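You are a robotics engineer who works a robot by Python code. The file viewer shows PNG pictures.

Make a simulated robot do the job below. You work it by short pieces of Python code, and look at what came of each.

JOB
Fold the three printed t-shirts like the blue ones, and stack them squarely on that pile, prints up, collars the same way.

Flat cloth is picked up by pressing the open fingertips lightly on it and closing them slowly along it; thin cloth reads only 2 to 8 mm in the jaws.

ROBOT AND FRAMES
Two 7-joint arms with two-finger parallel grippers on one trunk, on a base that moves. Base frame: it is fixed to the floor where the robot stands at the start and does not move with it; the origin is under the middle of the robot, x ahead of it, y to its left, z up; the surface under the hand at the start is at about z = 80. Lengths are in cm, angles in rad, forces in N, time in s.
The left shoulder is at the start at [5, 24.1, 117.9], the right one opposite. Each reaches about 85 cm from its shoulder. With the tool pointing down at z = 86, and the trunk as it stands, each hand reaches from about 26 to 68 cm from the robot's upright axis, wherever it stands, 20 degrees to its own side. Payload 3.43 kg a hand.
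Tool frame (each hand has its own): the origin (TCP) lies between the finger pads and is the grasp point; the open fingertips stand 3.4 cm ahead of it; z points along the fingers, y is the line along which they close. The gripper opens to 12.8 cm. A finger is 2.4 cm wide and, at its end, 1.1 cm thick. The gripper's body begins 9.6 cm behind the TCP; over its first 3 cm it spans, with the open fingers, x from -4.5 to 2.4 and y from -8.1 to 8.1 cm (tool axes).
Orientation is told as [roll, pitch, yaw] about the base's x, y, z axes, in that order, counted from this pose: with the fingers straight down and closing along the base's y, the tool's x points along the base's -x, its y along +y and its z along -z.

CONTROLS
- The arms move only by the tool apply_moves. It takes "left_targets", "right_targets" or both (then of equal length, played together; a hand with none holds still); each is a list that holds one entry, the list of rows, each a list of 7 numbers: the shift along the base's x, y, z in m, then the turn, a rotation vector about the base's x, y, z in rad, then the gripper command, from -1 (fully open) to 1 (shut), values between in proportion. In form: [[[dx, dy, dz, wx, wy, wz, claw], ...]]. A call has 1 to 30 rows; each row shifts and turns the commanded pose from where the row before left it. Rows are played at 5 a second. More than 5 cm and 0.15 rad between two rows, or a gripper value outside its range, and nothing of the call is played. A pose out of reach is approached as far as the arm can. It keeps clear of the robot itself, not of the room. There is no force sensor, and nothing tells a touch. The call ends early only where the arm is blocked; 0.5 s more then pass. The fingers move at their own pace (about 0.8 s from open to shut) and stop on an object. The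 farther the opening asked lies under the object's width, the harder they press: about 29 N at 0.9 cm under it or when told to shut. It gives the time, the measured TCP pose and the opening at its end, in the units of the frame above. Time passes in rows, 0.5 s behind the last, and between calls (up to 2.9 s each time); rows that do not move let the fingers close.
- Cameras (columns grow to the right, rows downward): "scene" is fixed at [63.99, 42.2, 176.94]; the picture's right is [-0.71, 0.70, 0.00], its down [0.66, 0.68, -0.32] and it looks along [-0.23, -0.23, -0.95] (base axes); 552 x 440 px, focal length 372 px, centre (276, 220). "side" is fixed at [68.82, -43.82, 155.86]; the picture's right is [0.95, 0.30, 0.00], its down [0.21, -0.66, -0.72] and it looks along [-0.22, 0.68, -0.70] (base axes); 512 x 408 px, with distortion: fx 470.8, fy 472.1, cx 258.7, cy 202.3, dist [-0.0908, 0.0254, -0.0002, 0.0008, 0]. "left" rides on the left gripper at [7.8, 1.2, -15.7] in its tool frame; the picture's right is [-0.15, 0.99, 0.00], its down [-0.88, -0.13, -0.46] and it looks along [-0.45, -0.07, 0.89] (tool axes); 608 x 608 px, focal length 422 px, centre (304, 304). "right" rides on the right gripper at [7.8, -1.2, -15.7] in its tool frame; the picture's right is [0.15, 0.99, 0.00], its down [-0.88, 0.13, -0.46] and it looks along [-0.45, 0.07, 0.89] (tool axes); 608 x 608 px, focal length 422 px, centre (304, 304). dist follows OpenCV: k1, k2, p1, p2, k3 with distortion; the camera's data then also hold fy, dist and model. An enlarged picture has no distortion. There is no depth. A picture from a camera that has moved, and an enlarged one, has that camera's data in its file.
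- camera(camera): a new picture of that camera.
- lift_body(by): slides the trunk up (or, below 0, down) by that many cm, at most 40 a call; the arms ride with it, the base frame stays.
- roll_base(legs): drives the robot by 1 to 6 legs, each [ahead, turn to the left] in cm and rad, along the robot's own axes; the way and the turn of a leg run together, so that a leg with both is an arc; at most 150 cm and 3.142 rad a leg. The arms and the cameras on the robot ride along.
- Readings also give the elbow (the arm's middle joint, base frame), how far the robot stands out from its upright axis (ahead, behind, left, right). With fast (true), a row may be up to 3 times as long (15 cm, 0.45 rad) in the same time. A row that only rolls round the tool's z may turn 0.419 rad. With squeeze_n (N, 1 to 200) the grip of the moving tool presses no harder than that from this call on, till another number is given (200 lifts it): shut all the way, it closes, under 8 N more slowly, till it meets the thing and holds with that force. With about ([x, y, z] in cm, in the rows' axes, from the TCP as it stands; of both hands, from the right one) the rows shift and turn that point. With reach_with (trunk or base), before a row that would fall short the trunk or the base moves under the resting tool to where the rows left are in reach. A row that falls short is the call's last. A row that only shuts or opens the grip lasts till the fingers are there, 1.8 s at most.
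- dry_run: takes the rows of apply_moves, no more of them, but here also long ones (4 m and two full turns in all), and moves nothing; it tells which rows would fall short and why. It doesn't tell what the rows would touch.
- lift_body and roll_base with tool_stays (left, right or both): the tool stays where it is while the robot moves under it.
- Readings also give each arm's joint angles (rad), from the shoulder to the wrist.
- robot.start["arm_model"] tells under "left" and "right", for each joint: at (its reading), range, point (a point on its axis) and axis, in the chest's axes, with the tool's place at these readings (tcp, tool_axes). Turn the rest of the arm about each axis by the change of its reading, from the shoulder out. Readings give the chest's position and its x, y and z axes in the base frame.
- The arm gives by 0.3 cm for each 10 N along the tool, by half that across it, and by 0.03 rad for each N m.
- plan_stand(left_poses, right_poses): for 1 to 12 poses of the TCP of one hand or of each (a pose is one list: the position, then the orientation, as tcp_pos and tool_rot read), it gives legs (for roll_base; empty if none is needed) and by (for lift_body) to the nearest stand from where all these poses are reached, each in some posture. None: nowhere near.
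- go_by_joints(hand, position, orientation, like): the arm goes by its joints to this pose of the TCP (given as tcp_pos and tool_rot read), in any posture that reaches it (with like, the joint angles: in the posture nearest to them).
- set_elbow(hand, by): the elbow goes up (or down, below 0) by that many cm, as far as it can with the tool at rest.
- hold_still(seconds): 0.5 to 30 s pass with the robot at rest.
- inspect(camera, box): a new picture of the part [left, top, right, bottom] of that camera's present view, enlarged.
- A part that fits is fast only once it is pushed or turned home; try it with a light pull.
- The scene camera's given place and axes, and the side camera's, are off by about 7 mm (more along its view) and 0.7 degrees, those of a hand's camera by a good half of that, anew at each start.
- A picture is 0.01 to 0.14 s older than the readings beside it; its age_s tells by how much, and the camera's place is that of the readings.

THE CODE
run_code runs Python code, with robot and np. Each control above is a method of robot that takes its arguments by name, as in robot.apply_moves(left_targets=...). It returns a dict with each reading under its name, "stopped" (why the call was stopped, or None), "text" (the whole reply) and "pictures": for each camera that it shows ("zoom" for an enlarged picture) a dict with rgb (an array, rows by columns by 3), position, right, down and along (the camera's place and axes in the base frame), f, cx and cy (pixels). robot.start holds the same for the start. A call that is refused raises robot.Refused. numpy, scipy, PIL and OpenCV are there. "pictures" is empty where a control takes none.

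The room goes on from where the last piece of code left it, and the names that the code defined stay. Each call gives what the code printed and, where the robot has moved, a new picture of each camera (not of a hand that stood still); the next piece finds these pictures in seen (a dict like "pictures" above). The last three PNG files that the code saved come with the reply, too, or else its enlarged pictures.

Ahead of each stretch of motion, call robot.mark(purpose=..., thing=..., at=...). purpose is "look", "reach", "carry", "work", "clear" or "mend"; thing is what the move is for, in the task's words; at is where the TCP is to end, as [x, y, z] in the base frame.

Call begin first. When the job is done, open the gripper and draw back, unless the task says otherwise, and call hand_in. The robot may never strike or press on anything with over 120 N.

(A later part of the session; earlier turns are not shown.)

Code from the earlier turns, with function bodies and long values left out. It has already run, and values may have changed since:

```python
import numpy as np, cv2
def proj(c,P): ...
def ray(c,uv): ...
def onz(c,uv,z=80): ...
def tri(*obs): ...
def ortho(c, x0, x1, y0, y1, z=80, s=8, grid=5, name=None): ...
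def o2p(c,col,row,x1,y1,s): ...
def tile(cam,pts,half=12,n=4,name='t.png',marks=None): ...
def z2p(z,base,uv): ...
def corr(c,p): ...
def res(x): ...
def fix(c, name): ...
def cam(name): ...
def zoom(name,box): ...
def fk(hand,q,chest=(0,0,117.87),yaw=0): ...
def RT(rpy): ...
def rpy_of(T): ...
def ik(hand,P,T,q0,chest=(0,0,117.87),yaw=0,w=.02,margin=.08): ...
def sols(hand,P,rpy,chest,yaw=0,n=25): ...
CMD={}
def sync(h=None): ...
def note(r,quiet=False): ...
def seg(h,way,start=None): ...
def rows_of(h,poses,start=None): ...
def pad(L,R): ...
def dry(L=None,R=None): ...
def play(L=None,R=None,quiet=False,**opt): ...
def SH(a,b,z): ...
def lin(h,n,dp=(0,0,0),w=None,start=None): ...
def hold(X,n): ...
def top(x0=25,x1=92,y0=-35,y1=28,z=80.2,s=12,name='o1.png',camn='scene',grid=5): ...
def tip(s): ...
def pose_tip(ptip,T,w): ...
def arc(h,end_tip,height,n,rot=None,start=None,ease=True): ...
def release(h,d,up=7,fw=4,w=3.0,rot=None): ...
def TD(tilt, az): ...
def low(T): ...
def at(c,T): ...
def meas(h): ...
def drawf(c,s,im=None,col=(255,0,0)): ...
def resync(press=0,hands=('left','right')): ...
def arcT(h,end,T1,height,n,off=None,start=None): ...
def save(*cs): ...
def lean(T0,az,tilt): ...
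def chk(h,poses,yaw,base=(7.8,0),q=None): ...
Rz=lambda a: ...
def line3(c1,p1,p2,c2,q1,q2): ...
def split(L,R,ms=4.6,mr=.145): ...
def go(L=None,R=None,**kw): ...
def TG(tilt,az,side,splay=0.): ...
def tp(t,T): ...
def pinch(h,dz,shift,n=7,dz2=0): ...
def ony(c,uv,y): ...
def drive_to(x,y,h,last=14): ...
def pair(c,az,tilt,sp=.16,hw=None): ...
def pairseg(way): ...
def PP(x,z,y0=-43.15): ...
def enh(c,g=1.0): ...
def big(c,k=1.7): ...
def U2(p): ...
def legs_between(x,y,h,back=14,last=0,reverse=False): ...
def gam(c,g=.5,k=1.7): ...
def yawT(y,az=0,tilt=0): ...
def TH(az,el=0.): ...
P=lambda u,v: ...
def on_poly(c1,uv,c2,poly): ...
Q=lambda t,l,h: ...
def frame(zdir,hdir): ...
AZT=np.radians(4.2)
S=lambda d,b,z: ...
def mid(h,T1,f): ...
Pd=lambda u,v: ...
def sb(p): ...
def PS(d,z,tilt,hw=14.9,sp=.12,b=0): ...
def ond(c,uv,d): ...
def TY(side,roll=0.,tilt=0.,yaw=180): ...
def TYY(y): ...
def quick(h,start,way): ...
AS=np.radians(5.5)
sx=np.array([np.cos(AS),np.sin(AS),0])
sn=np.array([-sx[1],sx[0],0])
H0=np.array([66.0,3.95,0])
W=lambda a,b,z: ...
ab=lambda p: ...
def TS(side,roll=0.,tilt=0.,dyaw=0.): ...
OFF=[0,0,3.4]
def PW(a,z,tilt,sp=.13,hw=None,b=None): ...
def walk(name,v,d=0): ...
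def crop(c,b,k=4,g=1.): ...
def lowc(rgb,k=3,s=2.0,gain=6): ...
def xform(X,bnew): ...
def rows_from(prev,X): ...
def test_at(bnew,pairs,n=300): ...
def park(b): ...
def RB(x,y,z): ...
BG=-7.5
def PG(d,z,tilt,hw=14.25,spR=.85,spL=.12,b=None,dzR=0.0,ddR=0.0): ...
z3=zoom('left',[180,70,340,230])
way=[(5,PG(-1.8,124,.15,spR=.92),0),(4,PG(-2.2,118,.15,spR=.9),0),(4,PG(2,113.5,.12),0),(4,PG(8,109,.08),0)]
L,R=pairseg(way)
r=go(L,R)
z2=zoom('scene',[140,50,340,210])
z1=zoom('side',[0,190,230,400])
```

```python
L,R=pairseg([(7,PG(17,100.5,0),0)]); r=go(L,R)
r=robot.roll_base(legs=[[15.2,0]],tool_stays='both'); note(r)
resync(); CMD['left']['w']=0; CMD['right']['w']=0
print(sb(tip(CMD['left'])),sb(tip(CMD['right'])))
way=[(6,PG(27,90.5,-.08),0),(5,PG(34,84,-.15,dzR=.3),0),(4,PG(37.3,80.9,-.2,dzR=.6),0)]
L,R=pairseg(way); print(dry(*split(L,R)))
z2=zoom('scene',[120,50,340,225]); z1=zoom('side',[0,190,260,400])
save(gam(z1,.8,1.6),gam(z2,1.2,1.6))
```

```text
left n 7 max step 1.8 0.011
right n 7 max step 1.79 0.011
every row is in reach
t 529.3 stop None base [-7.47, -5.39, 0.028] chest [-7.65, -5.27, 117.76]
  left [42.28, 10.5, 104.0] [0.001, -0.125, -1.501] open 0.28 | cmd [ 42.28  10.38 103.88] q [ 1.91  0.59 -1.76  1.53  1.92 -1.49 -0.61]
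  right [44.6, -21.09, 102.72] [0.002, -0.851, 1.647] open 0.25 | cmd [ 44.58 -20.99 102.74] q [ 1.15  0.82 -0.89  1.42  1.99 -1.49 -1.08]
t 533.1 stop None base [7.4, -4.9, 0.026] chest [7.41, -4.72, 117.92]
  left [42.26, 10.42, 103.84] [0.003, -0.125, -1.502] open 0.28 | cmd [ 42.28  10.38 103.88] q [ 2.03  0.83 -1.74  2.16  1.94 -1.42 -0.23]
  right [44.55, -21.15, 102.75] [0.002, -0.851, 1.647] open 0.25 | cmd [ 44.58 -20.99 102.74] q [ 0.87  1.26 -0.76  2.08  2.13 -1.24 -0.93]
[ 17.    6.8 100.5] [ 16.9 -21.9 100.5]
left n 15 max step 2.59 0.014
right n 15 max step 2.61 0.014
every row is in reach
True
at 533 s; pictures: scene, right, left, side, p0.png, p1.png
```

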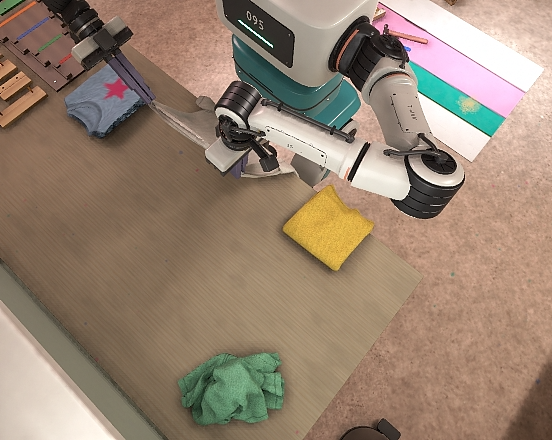

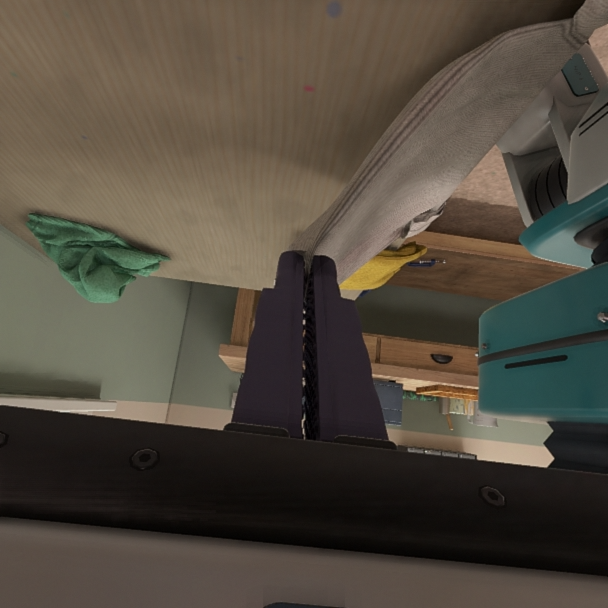

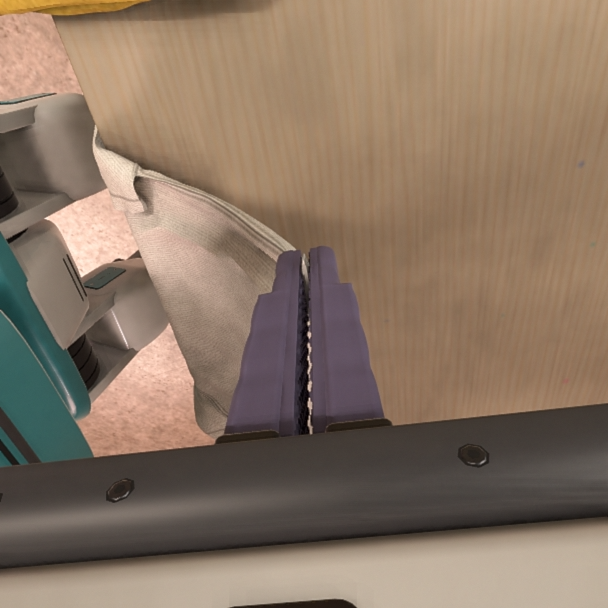

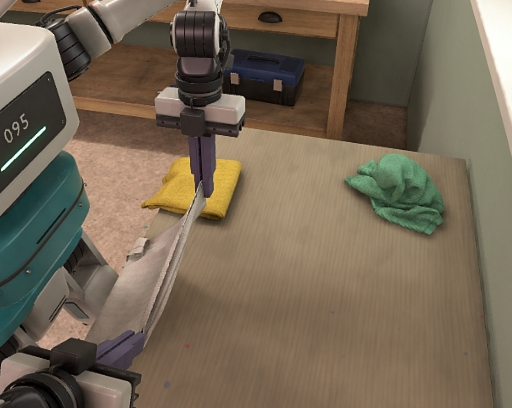

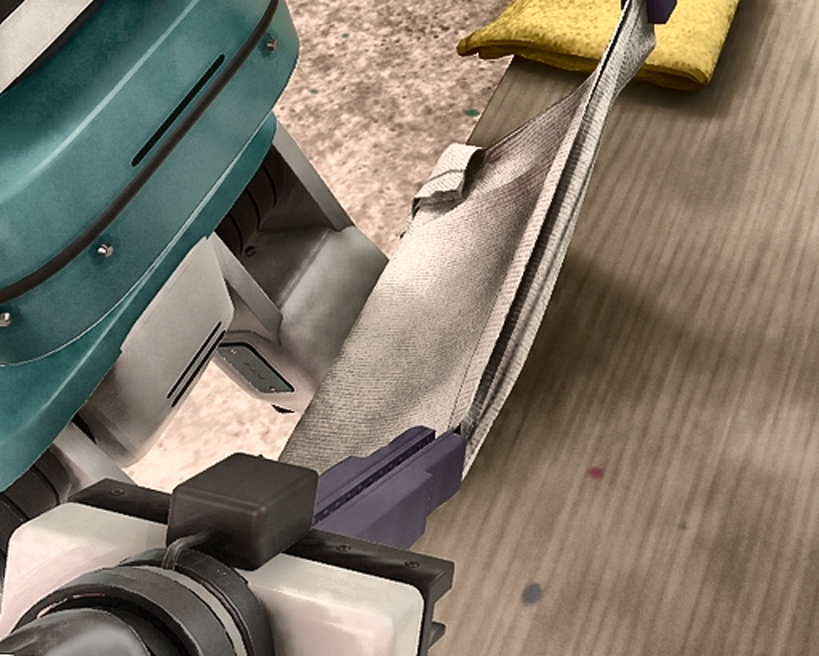

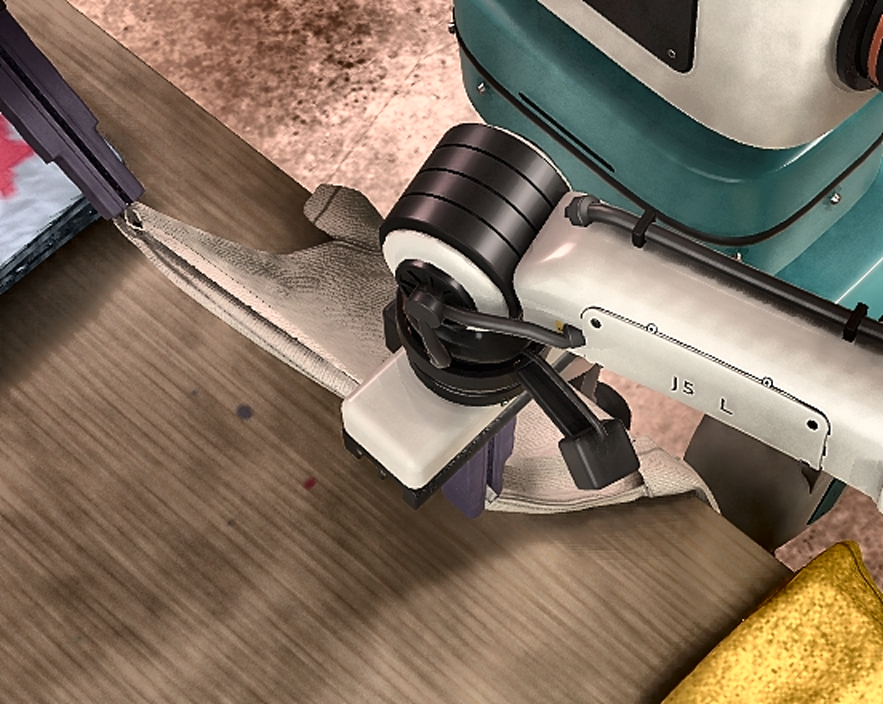

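```python
way=[(6,PG(27,90.5,-.08,dzR=.3),0),(5,PG(34,84,-.15,dzR=.6),0),(4,PG(37.3,80.9,-.2,dzR=.7),0)]
L,R=pairseg(way); r=go(L,R)
top(15,80,-40,30,80.3,12,'o1.png')
save(big(cam('side')))
```

```text
left n 15 max step 2.59 0.014
right n 15 max step 2.56 0.014
every row is in reach
t 537.3 stop None base [7.41, -4.9, 0.026] chest [7.52, -4.82, 118.09]
  left [63.23, 12.04, 84.34] [-0.198, -0.114, -1.473] open 0.28 | cmd [63.19 11.92 84.21] q [ 1.48  0.32 -1.82  0.88  1.89 -1.41 -1.  ]
  right [65.27, -19.32, 83.79] [0.293, -0.83, 1.421] open 0.25 | cmd [ 65.27 -19.47  83.8 ] q [ 1.1   0.38 -0.98  0.52  1.87 -1.56 -1.55]
at 537 s; pictures: scene, right, left, side, o1.png, p0.png
```

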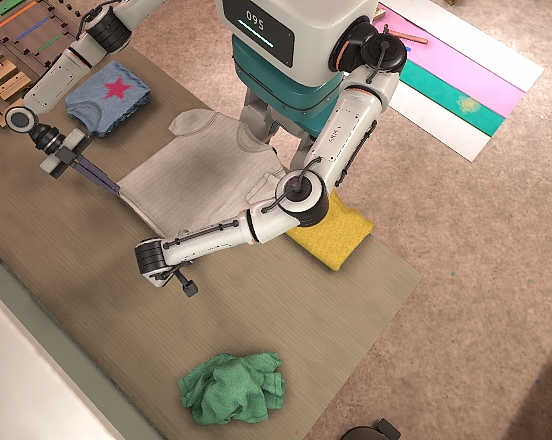

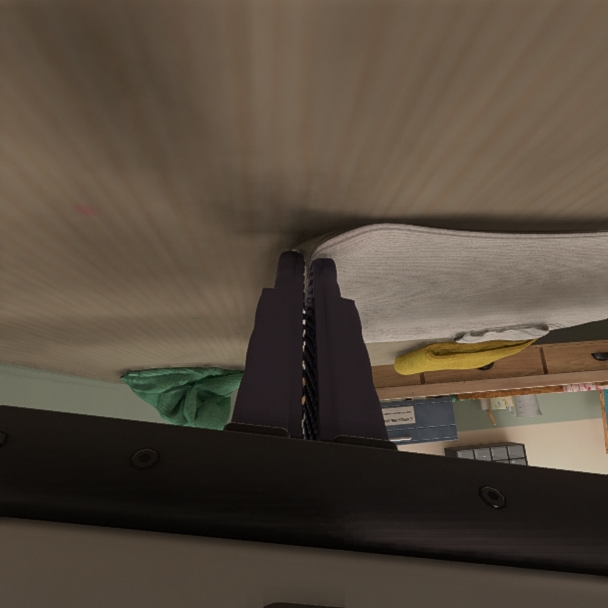

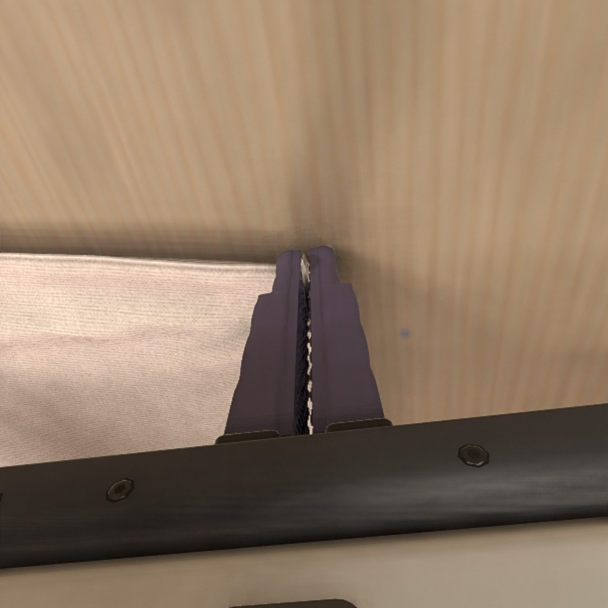

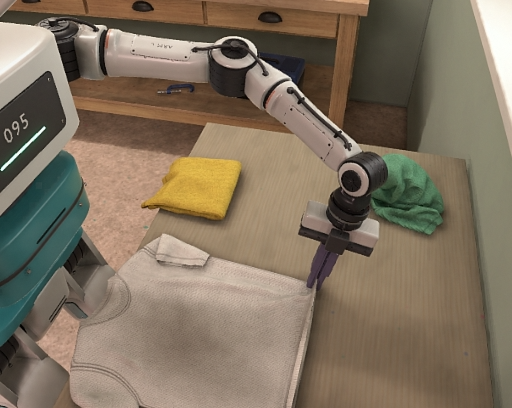

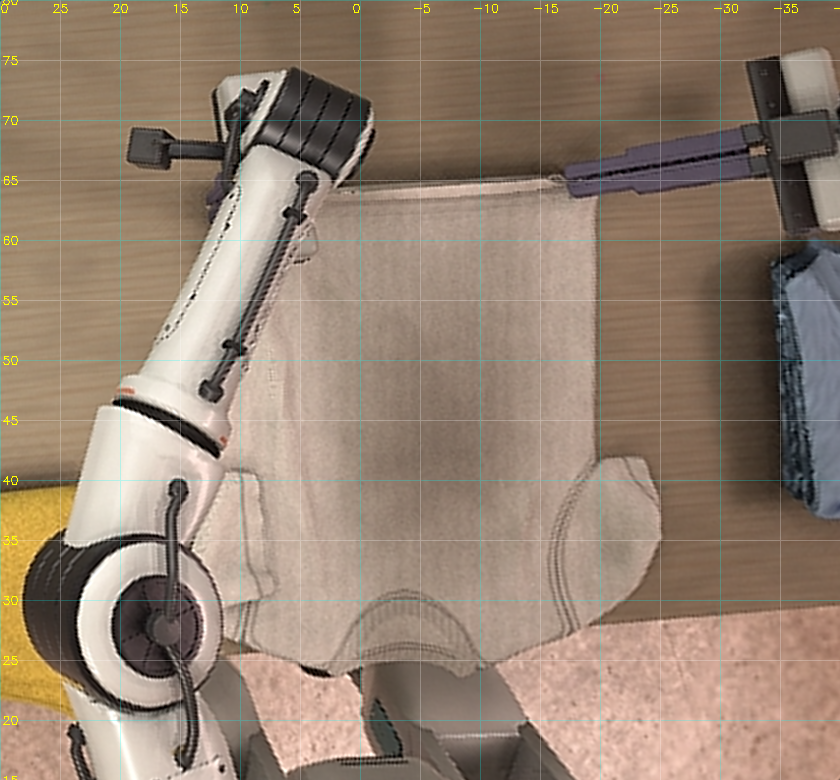

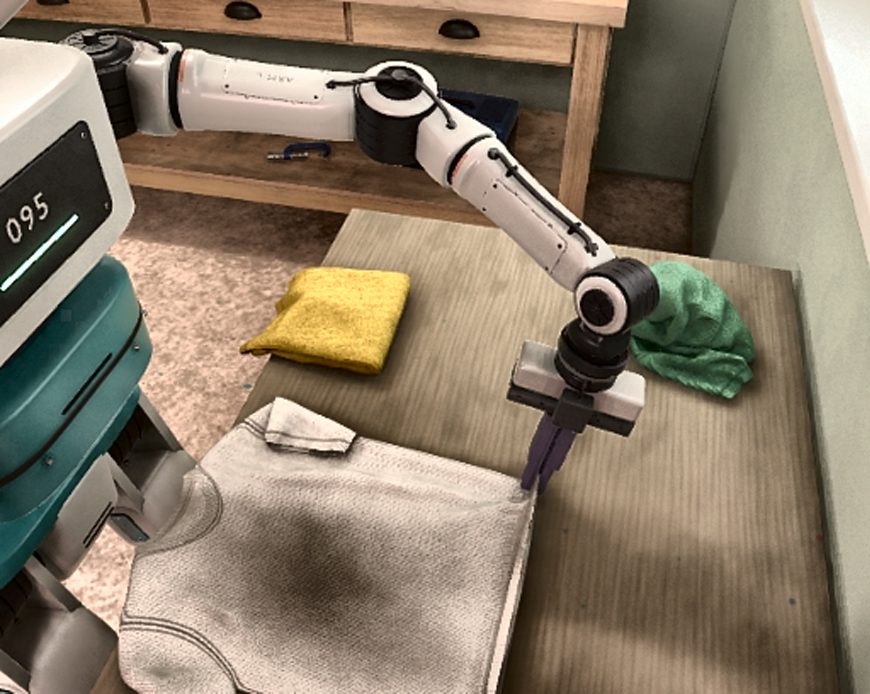

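```python
robot.mark(purpose='clear',thing='grey t-shirt',at=[float(v) for v in S(39,BG,95)])
way=[(3,PG(37.3,80.9,-.2,dzR=.7),2.6),(4,PG(41,81.3,-.03,dzR=.7),2.6),(3,PG(41.3,86,0.05,dzR=.7,hw=15.5),2.8)]
L,R=pairseg(way)
print(dry(*split(L,R)))
import dis
print(TS(1).round(2),TS(-1).round(2), AS, sx, sn, H0)
print(OFF)
```

```text
left n 10 max step 2.21 0.043
right n 10 max step 2.22 0.043
every row is in reach
True
[[ 1.   0.1  0. ]
 [ 0.1 -1.   0. ]
 [ 0.   0.  -1. ]] [[ 1.   0.1  0. ]
 [ 0.1 -1.   0. ]
 [ 0.   0.  -1. ]] 0.09599310885968812 [1.  0.1 0. ] [-0.1  1.   0. ] [66.    3.95  0.  ]
[0, 0, 3.4]
at 537 s; pictures: scene, side
```

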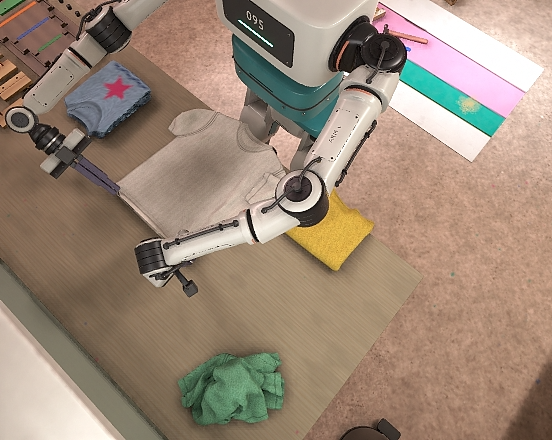

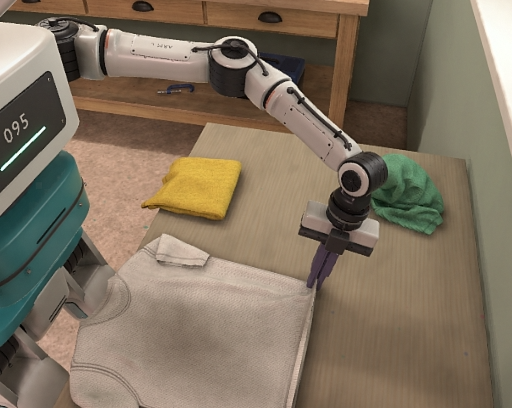

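```python
AS=AZT; sx=np.array([np.cos(AS),np.sin(AS),0]); sn=np.array([-np.sin(AS),np.cos(AS),0]); H0=S(39.9,BG+.3,0)
print(H0, W(0,0,80), W(10,5,80))
TL=TS(1); TR=TS(-1)
L2=seg('left',[(9,tp(W(3.8,17.5,91),TL),TL,3.0)],start=L[-1])
R2=seg('right',[(9,tp(W(14,-10,98),TR),TR,3.9)],start=R[-1])
print(dry(*split(L+L2,R+R2)))
r=go(L+L2,R+R2)
top(15,80,-40,30,80.3,12,'o1.png'); top(15,80,-40,30,80.3,12,'o2.png',camn='side')
```

```text
[66.17 -2.26  0.  ] [66.17 -2.26 80.  ] [55.83  2.   80.  ]
left n 28 max step 2.21 0.087
right n 28 max step 2.22 0.096
every row is in reach
True
left n 28 max step 2.21 0.087
right n 28 max step 2.22 0.096
every row is in reach
t 548.8 stop None base [7.41, -4.9, 0.026] chest [7.51, -4.9, 117.75]
  left [61.1, 14.74, 94.6] [0.001, 0.003, -3.068] open 2.94 | cmd [61.1  14.92 94.4 ] q [ 1.74  0.55 -1.83  1.4   1.74 -1.43 -2.28]
  right [52.92, -13.08, 101.34] [0.001, 0.002, -3.067] open 3.85 | cmd [ 52.94 -13.26 101.4 ] q [ 1.59  0.48 -1.36  1.7   1.61 -1.78 -1.96]
at 549 s; pictures: scene, right, left, side, o1.png, o2.png
```

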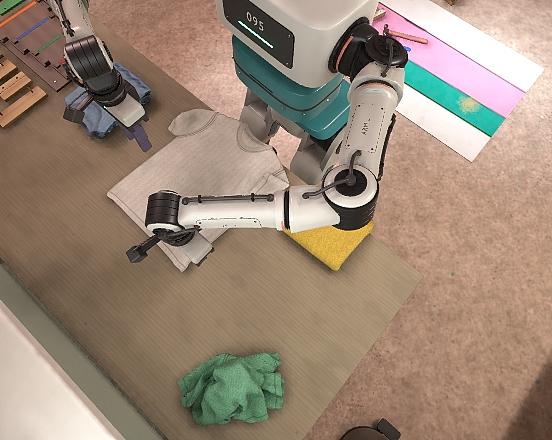

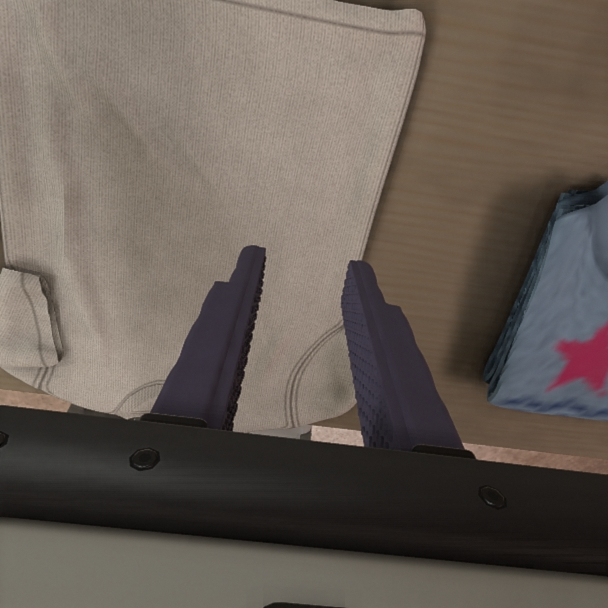

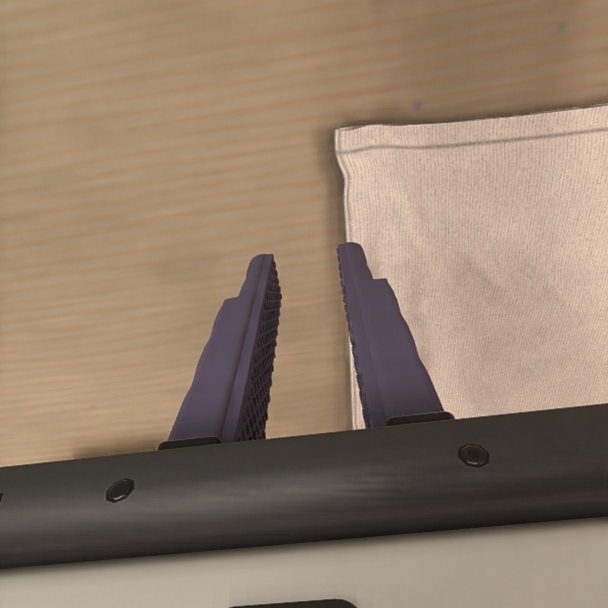

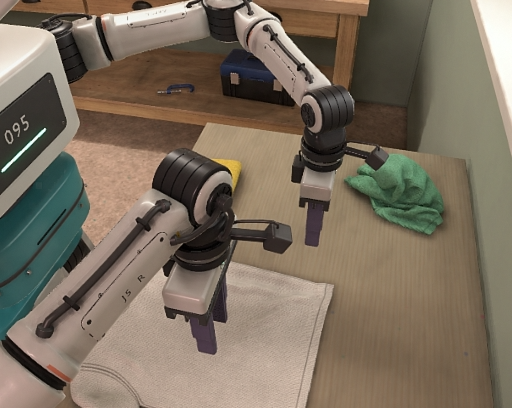

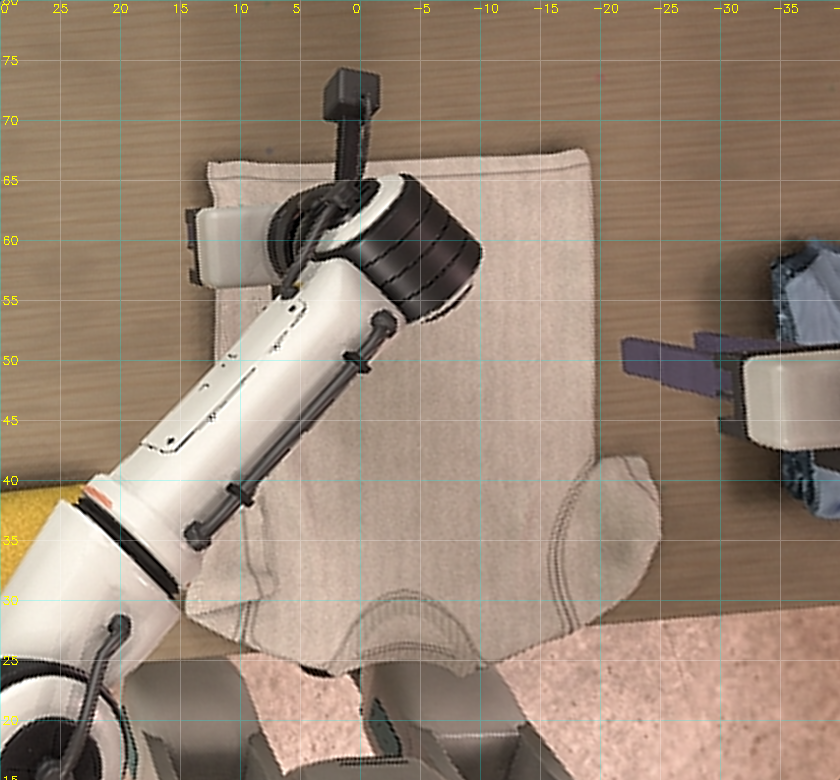

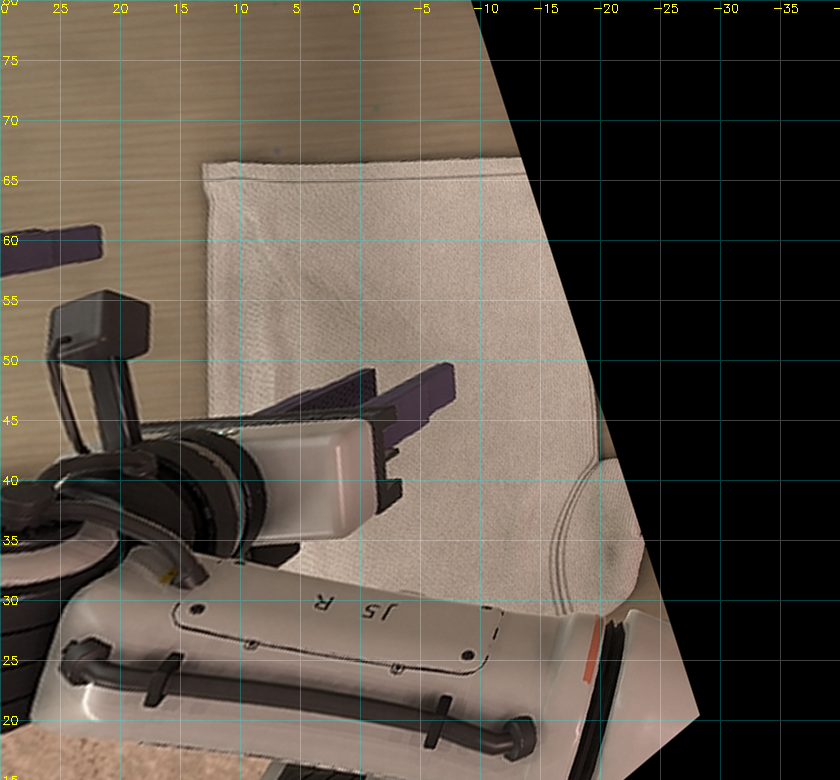

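```python
AS=np.radians(1.0); sx=np.array([np.cos(AS),np.sin(AS),0]); sn=np.array([-np.sin(AS),np.cos(AS),0]); H0=np.array([66.8,-3.3,0])
cl=cam('left'); cr=cam('right'); cs=cam('scene'); cd=cam('side')
print('left cam', [ab(onz(cl,uv,80.3)) for uv in [(336,130),(338,160),(345,200),(352,400),(600,105)]])
print('right cam', [ab(onz(cr,uv,80.3)) for uv in [(424,12),(362,255),(3,268),(38,275),(62,360),(45,393),(0,368),(0,200)]])
print('side (old)', [ab(onz(cd,(u/1.7,v/1.7),80.8)) for u,v in [(265,445),(278,398),(355,432),(345,452),(238,424),(318,412)]])
print('scene',[ab(onz(cs,uv,80.5)) for uv in [(107,193),(183,271),(289,183),(168,128),(180,113)]])
z1=zoom('scene',[240,150,310,210]); z2=zoom('right',[0,240,160,400])
save(z1,z2)
```

```text
left cam [array([ 0.2, 16.1, 80.3]), array([ 2.1, 16.1, 80.3]), array([ 4.7, 15.7, 80.3]), array([22.4, 16. , 80.3]), array([ 0.2, -0.5, 80.3])]
right cam [array([ -0.5, -15.2,  80.3]), array([ 18.1, -15.8,  80.3]), array([26.3, 16.2, 80.3]), array([26.3, 13.1, 80.3]), array([35.7, 11.3, 80.3]), array([40.4, 13.3, 80.3]), array([38. , 17.7, 80.3]), array([19.8, 15.8, 80.3])]
side (old) [array([35.6, 11.3, 80.8]), array([37.3, 18.7, 80.8]), array([26.1, 16.4, 80.8]), array([26.1, 13.2, 80.8]), array([40.2, 13.3, 80.8]), array([31.6, 18. , 80.8])]
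scene [array([ -0. , -15.6,  80.5]), array([ 0.5, 16. , 80.5]), array([38.1, 17.9, 80.5]), array([ 25.4, -19.9,  80.5]), array([ 31.4, -21.4,  80.5])]
at 549 s; pictures: p0.png, p1.png
```

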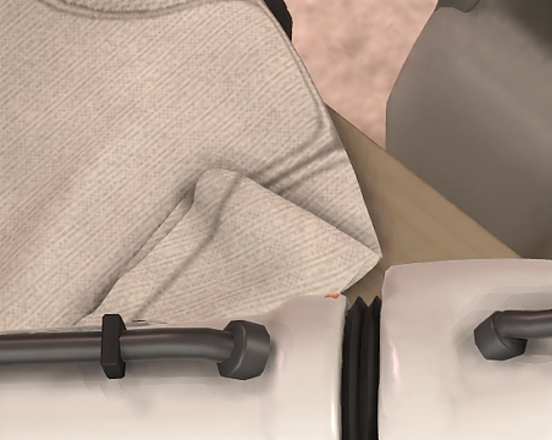

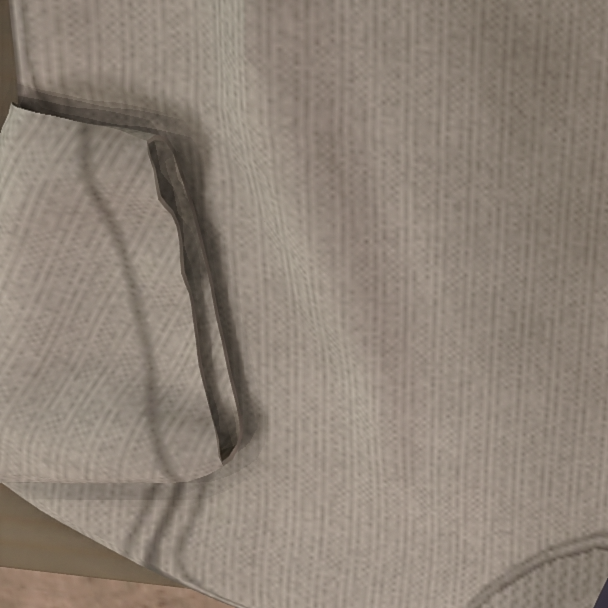

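```python
print(TS(1,-.1).round(2)); print(TS(-1,-.1).round(2))
import dis
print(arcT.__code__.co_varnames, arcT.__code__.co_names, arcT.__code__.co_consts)
X=pinch('left',0.3,np.array([0,-1.3,0])); print([( (x['p']-CMD['left']['p']).round(2),round(float(x['w']),2)) for x in X])
X=arcT('left',tip(CMD['left'])+np.array([0,-8,1.]),CMD['left']['T'],3,13,OFF); print([ (tip(x)-tip(CMD['left'])).round(1) for x in X])
```

```text
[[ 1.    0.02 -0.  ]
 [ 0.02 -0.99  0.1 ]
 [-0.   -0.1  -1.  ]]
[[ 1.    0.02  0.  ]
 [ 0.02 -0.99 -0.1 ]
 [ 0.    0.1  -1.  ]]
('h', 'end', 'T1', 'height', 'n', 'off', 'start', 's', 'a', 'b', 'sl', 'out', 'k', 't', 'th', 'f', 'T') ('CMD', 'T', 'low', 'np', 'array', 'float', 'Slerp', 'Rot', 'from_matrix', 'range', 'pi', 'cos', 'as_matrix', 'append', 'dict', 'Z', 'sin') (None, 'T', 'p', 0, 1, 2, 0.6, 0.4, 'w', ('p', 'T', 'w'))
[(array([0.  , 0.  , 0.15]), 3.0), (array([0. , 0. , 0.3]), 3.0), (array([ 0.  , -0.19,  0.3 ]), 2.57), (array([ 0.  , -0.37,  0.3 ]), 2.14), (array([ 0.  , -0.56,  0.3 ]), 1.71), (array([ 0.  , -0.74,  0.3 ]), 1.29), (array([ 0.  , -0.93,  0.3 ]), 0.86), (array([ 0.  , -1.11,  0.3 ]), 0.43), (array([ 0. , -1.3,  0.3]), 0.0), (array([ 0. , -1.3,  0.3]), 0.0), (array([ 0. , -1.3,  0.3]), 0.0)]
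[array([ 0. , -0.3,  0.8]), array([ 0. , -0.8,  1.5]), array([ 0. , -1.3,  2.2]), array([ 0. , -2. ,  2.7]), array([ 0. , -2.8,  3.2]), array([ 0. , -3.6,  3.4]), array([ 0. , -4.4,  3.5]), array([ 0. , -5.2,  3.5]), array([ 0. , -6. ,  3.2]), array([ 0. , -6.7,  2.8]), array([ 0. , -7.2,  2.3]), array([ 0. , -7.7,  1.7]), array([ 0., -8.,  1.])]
at 549 s; pictures: none, as the robot has not moved
```

```python
resync()
TL=TS(1,0); TR=TS(1,-.05)
gL=W(3.8,15.9+.6-1.5,80.4); gR=W(33,17.9+.6-1.95,80.7)
robot.mark(purpose='reach',thing='grey t-shirt, left side',at=[float(v) for v in tp(gL,TL)])
L=seg('left',[(12,tp(gL+[0,0,3],TL),TL,3.0)])
R=seg('right',[(8,tp(W(27,9,91),TR),TR,3.9),(5,tp(gR+[0,0,4],TR),TR,3.9)])
ok=dry(*split(L,R))
if ok:
    r=go(L,R)
    zl=zoom('left',[200,150,420,370]); zr=zoom('right',[180,130,440,390])
    save(drawf(zl,dict(p=tp(gL,TL),T=TL,w=3.0)),drawf(zr,dict(p=tp(gR,TR),T=TR,w=3.9)))
```

```text
left n 13 max step 0.71 0.005
right n 13 max step 3.35 0.01
every row is in reach
left n 13 max step 0.71 0.005
right n 13 max step 3.35 0.01
every row is in reach
t 551.8 stop None base [7.41, -4.9, 0.026] chest [7.46, -4.71, 117.57]
  left [62.63, 11.75, 86.71] [0.0, -0.003, -3.12] open 2.94 | cmd [62.74 11.63 86.8 ] q [ 1.6   0.41 -1.88  1.24  1.7  -1.31 -2.34]
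  right [33.38, 12.4, 88.04] [-0.053, -0.004, -3.131] open 3.85 | cmd [33.52 12.5  88.1 ] q [ 1.37 -0.27 -1.62  1.61  1.37 -1.53 -1.24]
at 552 s; pictures: scene, right, left, side, p0.png, p1.png
```

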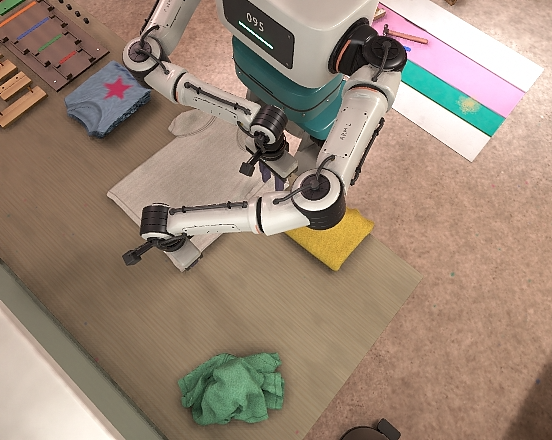

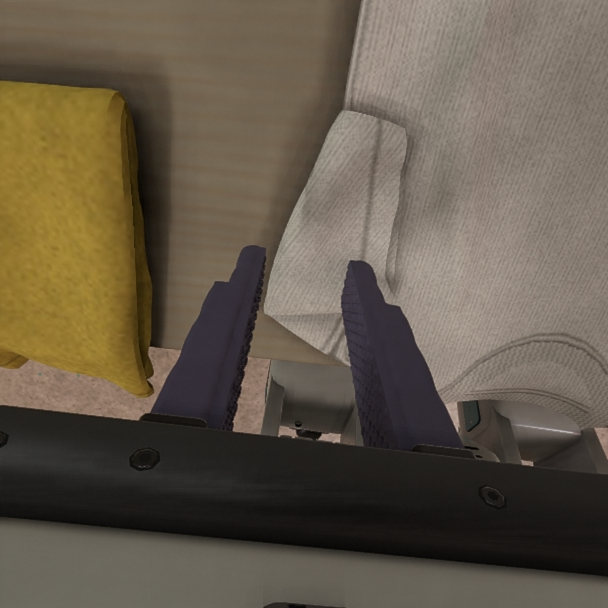

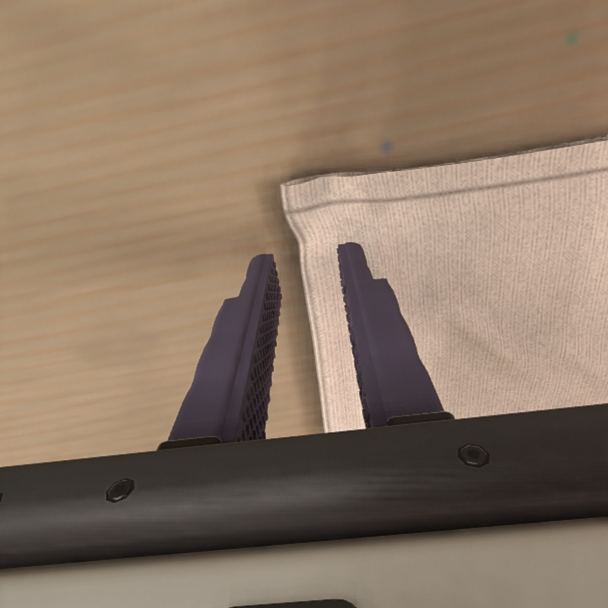

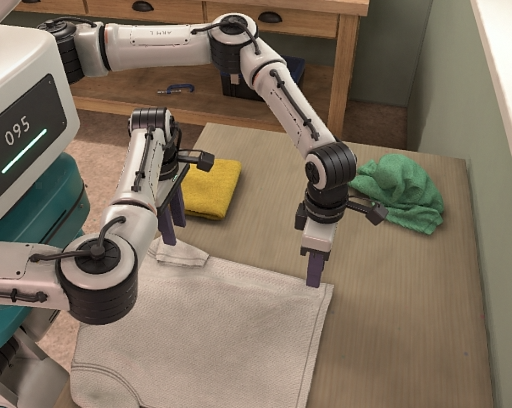

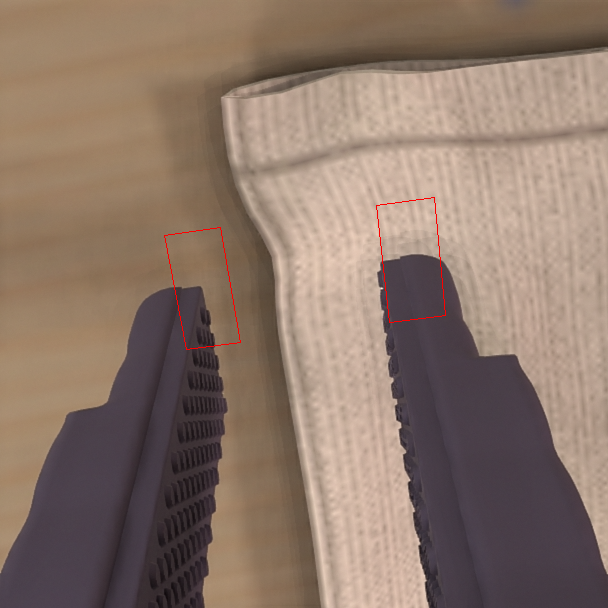

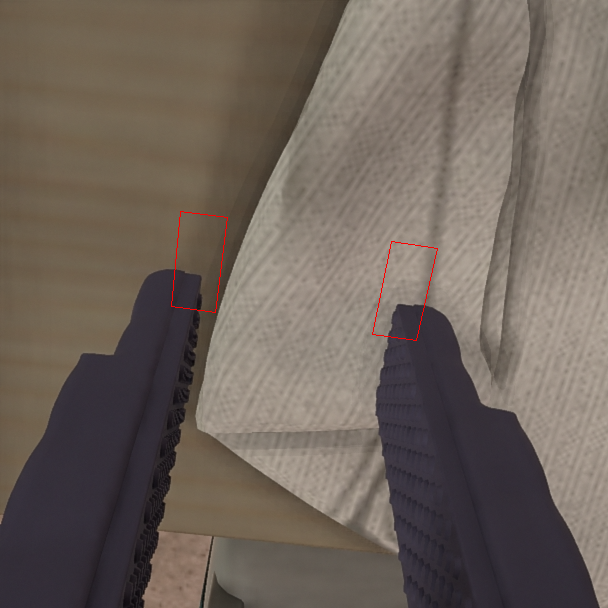

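```python
gR=gR+.45*sn
L=seg('left',[(4,tp(gL,TL),TL,3.0)]); R=seg('right',[(4,tp(gR,TR),TR,3.9)])
def pinch2(h,start,dz,shift,n=7):
    X=lin(h,2,dp=(0,0,dz),start=start); X+=lin(h,n,dp=shift,w=0,start=X[-1]); return X+hold(X,2)
L+=pinch2('left',L[-1],-.3,-1.3*sn); R+=pinch2('right',R[-1],-.35,-1.6*sn)
r=go(L,R)
print(ab(tip(meas('left'))),ab(tip(meas('right'))))
zl=zoom('left',[200,150,420,370]); zr=zoom('right',[180,130,440,390]); save(zl,zr)
```

```text
left n 24 max step 1.31 0.0
right n 24 max step 1.61 0.0
every row is in reach
t 556.7 stop None base [7.41, -4.9, 0.026] chest [7.54, -4.79, 117.88]
  left [62.79, 10.4, 83.61] [0.001, 0.002, -3.118] open 0.27 | cmd [62.76 10.33 83.5 ] q [ 1.53  0.36 -1.87  1.19  1.65 -1.26 -2.33]
  right [33.46, 11.19, 83.91] [-0.053, 0.002, -3.125] open 0.32 | cmd [33.54 11.35 83.75] q [ 1.31 -0.23 -1.71  1.62  1.29 -1.46 -1.25]
[ 3.8 13.8 80.2] [33.1 15.2 80.5]
at 557 s; pictures: scene, right, left, side, p0.png, p1.png
```

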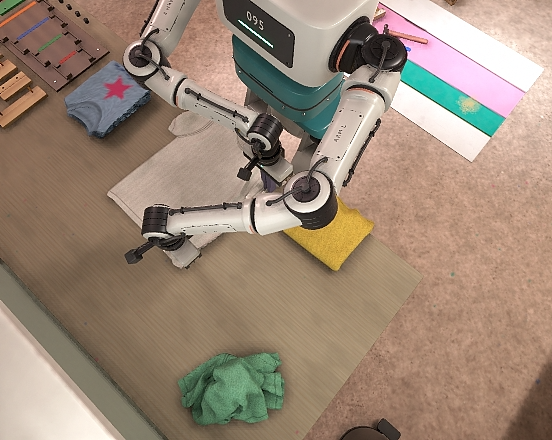

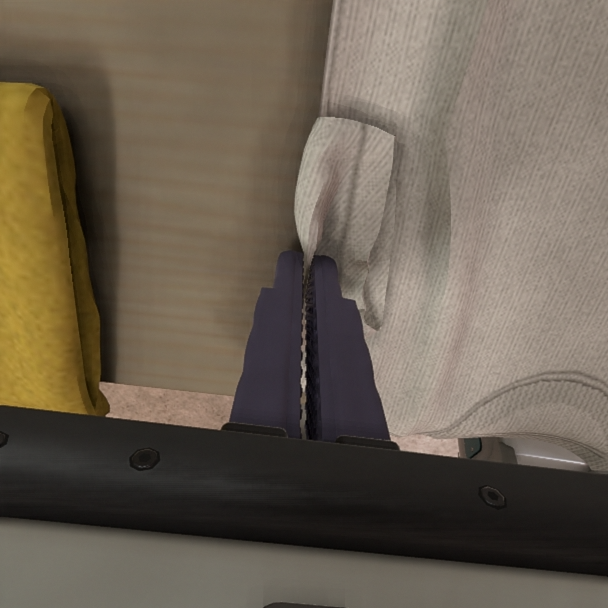

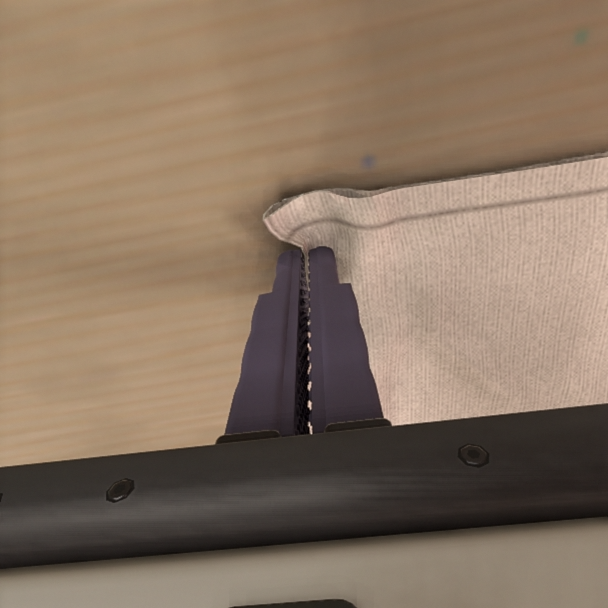

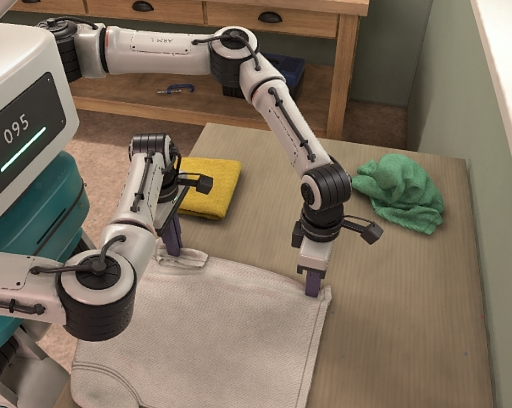

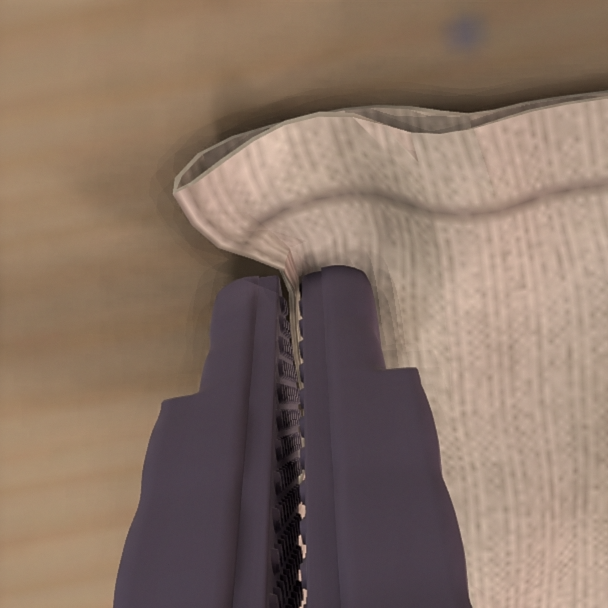

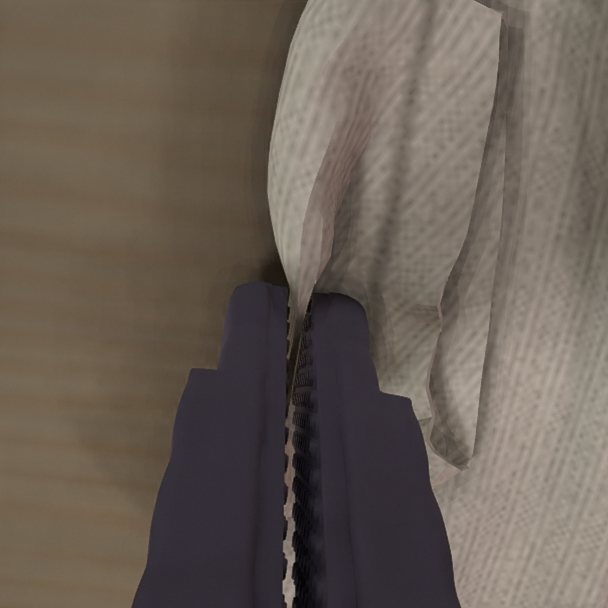

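```python
resync(); CMD['left']['w']=0; CMD['right']['w']=0
eL=W(3.8,5.9,81.7); eR=W(33,4.3,82.6)
robot.mark(purpose='work',thing='grey t-shirt, fold the left side in',at=[float(v) for v in tp(eL,TL)])
T1=TS(1,0)
L=arcT('left',eL,T1,3,13,OFF); R=arcT('right',eR,T1,4.2,13,OFF)
r=go(L,R)
top(15,80,-40,30,80.6,12,'o1.png'); top(15,80,-40,30,80.6,12,'o2.png',camn='side')
```

```text
left n 13 max step 0.9 0.001
right n 13 max step 1.25 0.004
every row is in reach
t 559.8 stop None base [7.41, -4.9, 0.026] chest [7.59, -4.74, 117.65]
  left [62.79, 2.55, 84.91] [0.001, -0.002, -3.126] open 0.23 | cmd [62.9   2.53 85.1 ] q [ 1.53  0.16 -1.84  1.07  1.67 -1.31 -2.26]
  right [33.79, 0.4, 85.85] [0.004, -0.001, -3.127] open 0.32 | cmd [33.73  0.42 86.  ] q [ 1.36  0.06 -1.69  1.98  1.33 -1.54 -1.19]
at 560 s; pictures: scene, right, left, side, o1.png, o2.png
```

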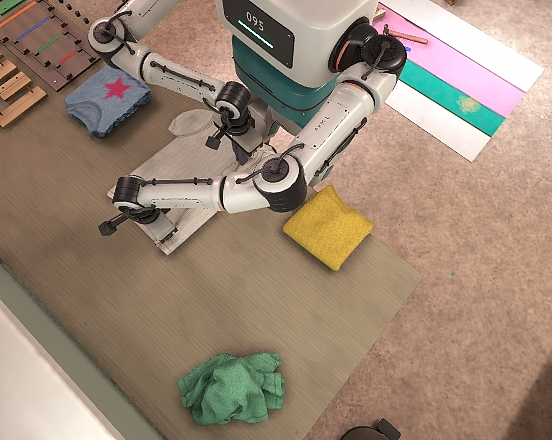

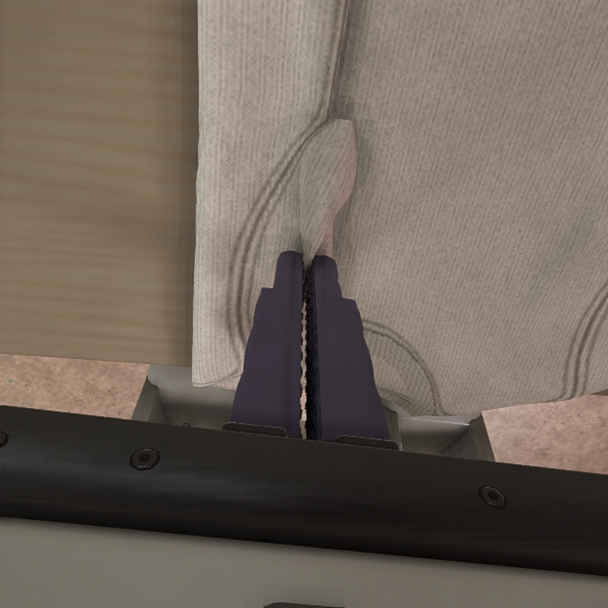

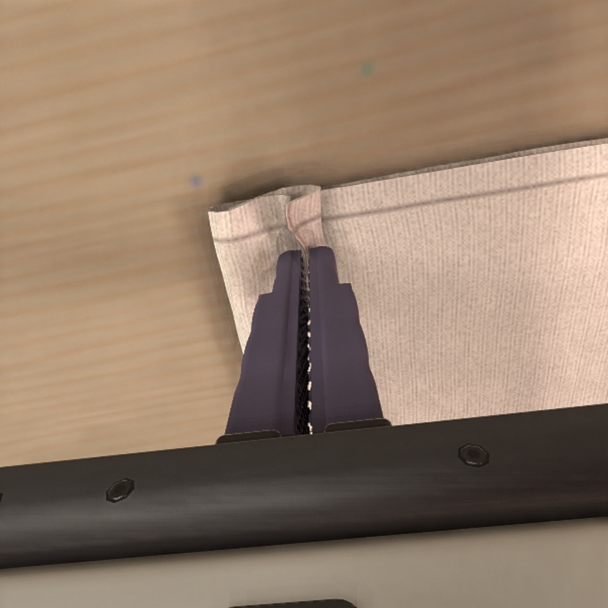

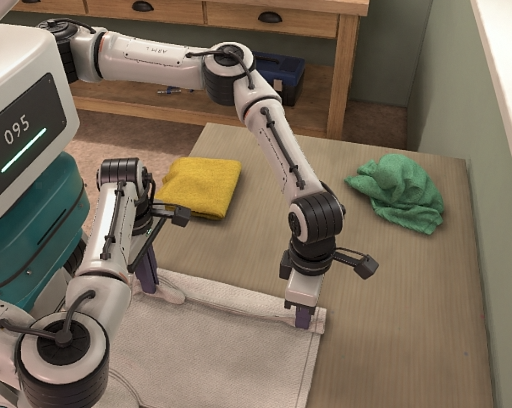

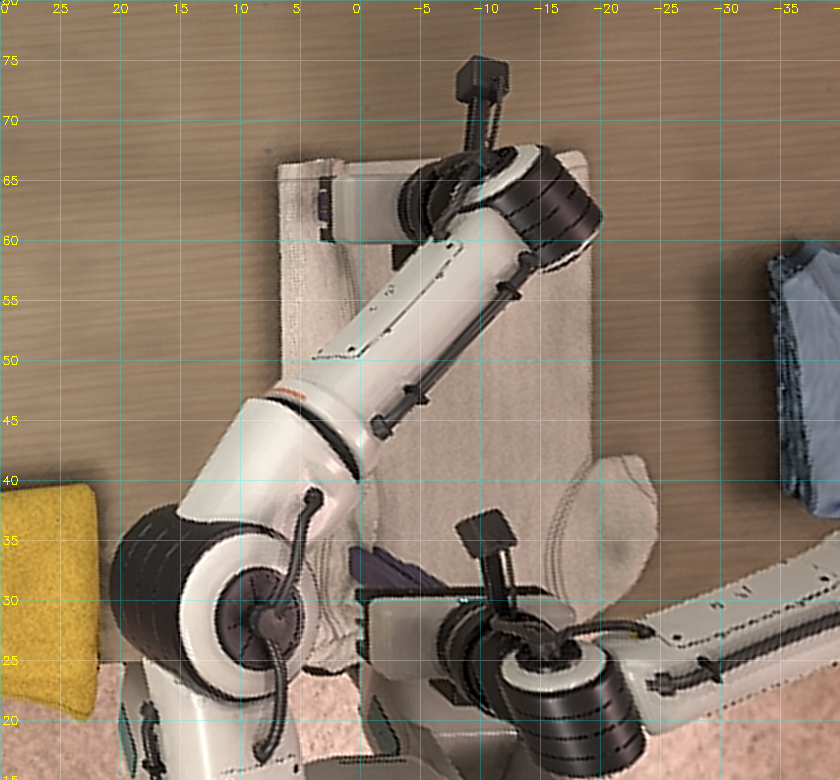

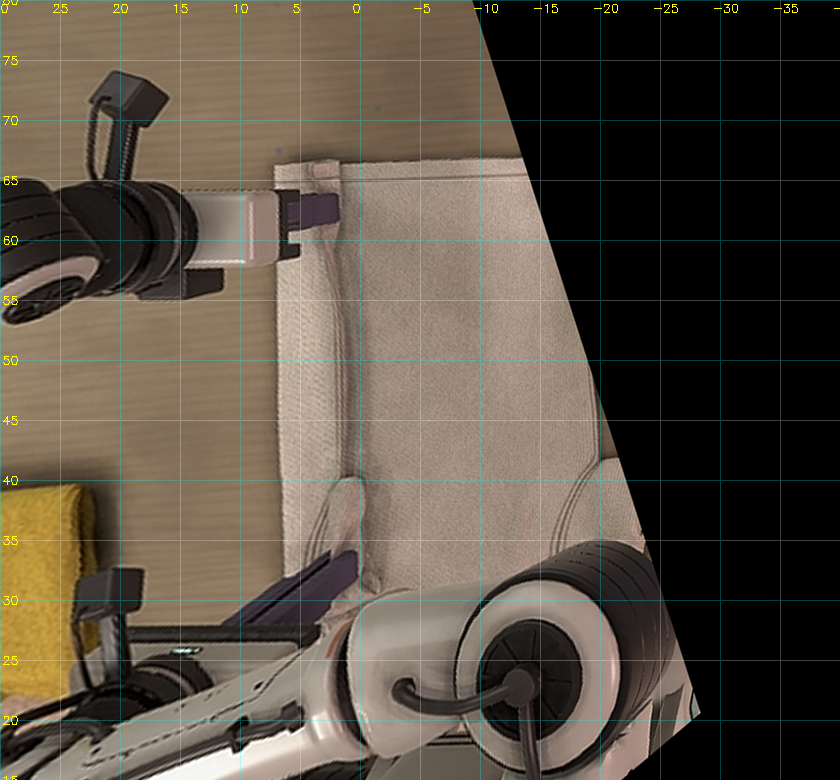

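```python
cl=cam('left'); cr=cam('right')
print([ab(onz(cl,uv,80.7)) for uv in [(208,212),(222,270),(243,350)]])
print([ab(onz(cr,uv,80.7)) for uv in [(197,5),(198,120),(195,230),(192,385)]])
print([ab(onz(cr,uv,80.4)) for uv in [(362,320),(440,412),(400,410)]])
zl=zoom('left',[180,150,400,370]); zr=zoom('right',[160,100,460,430]); save(zl,zr)
```

```text
[array([ 0.6, 10.2, 80.7]), array([ 3.5, 10.3, 80.7]), array([ 8.3, 10.3, 80.7])]
[array([22.7, 10.2, 80.7]), array([26.9, 10.1, 80.7]), array([32. , 10. , 80.7]), array([41.7,  9.9, 80.7])]
[array([35.9,  0.6, 80.4]), array([41.8, -5.7, 80.4]), array([42. , -3.1, 80.4])]
at 560 s; pictures: p0.png, p1.png
```

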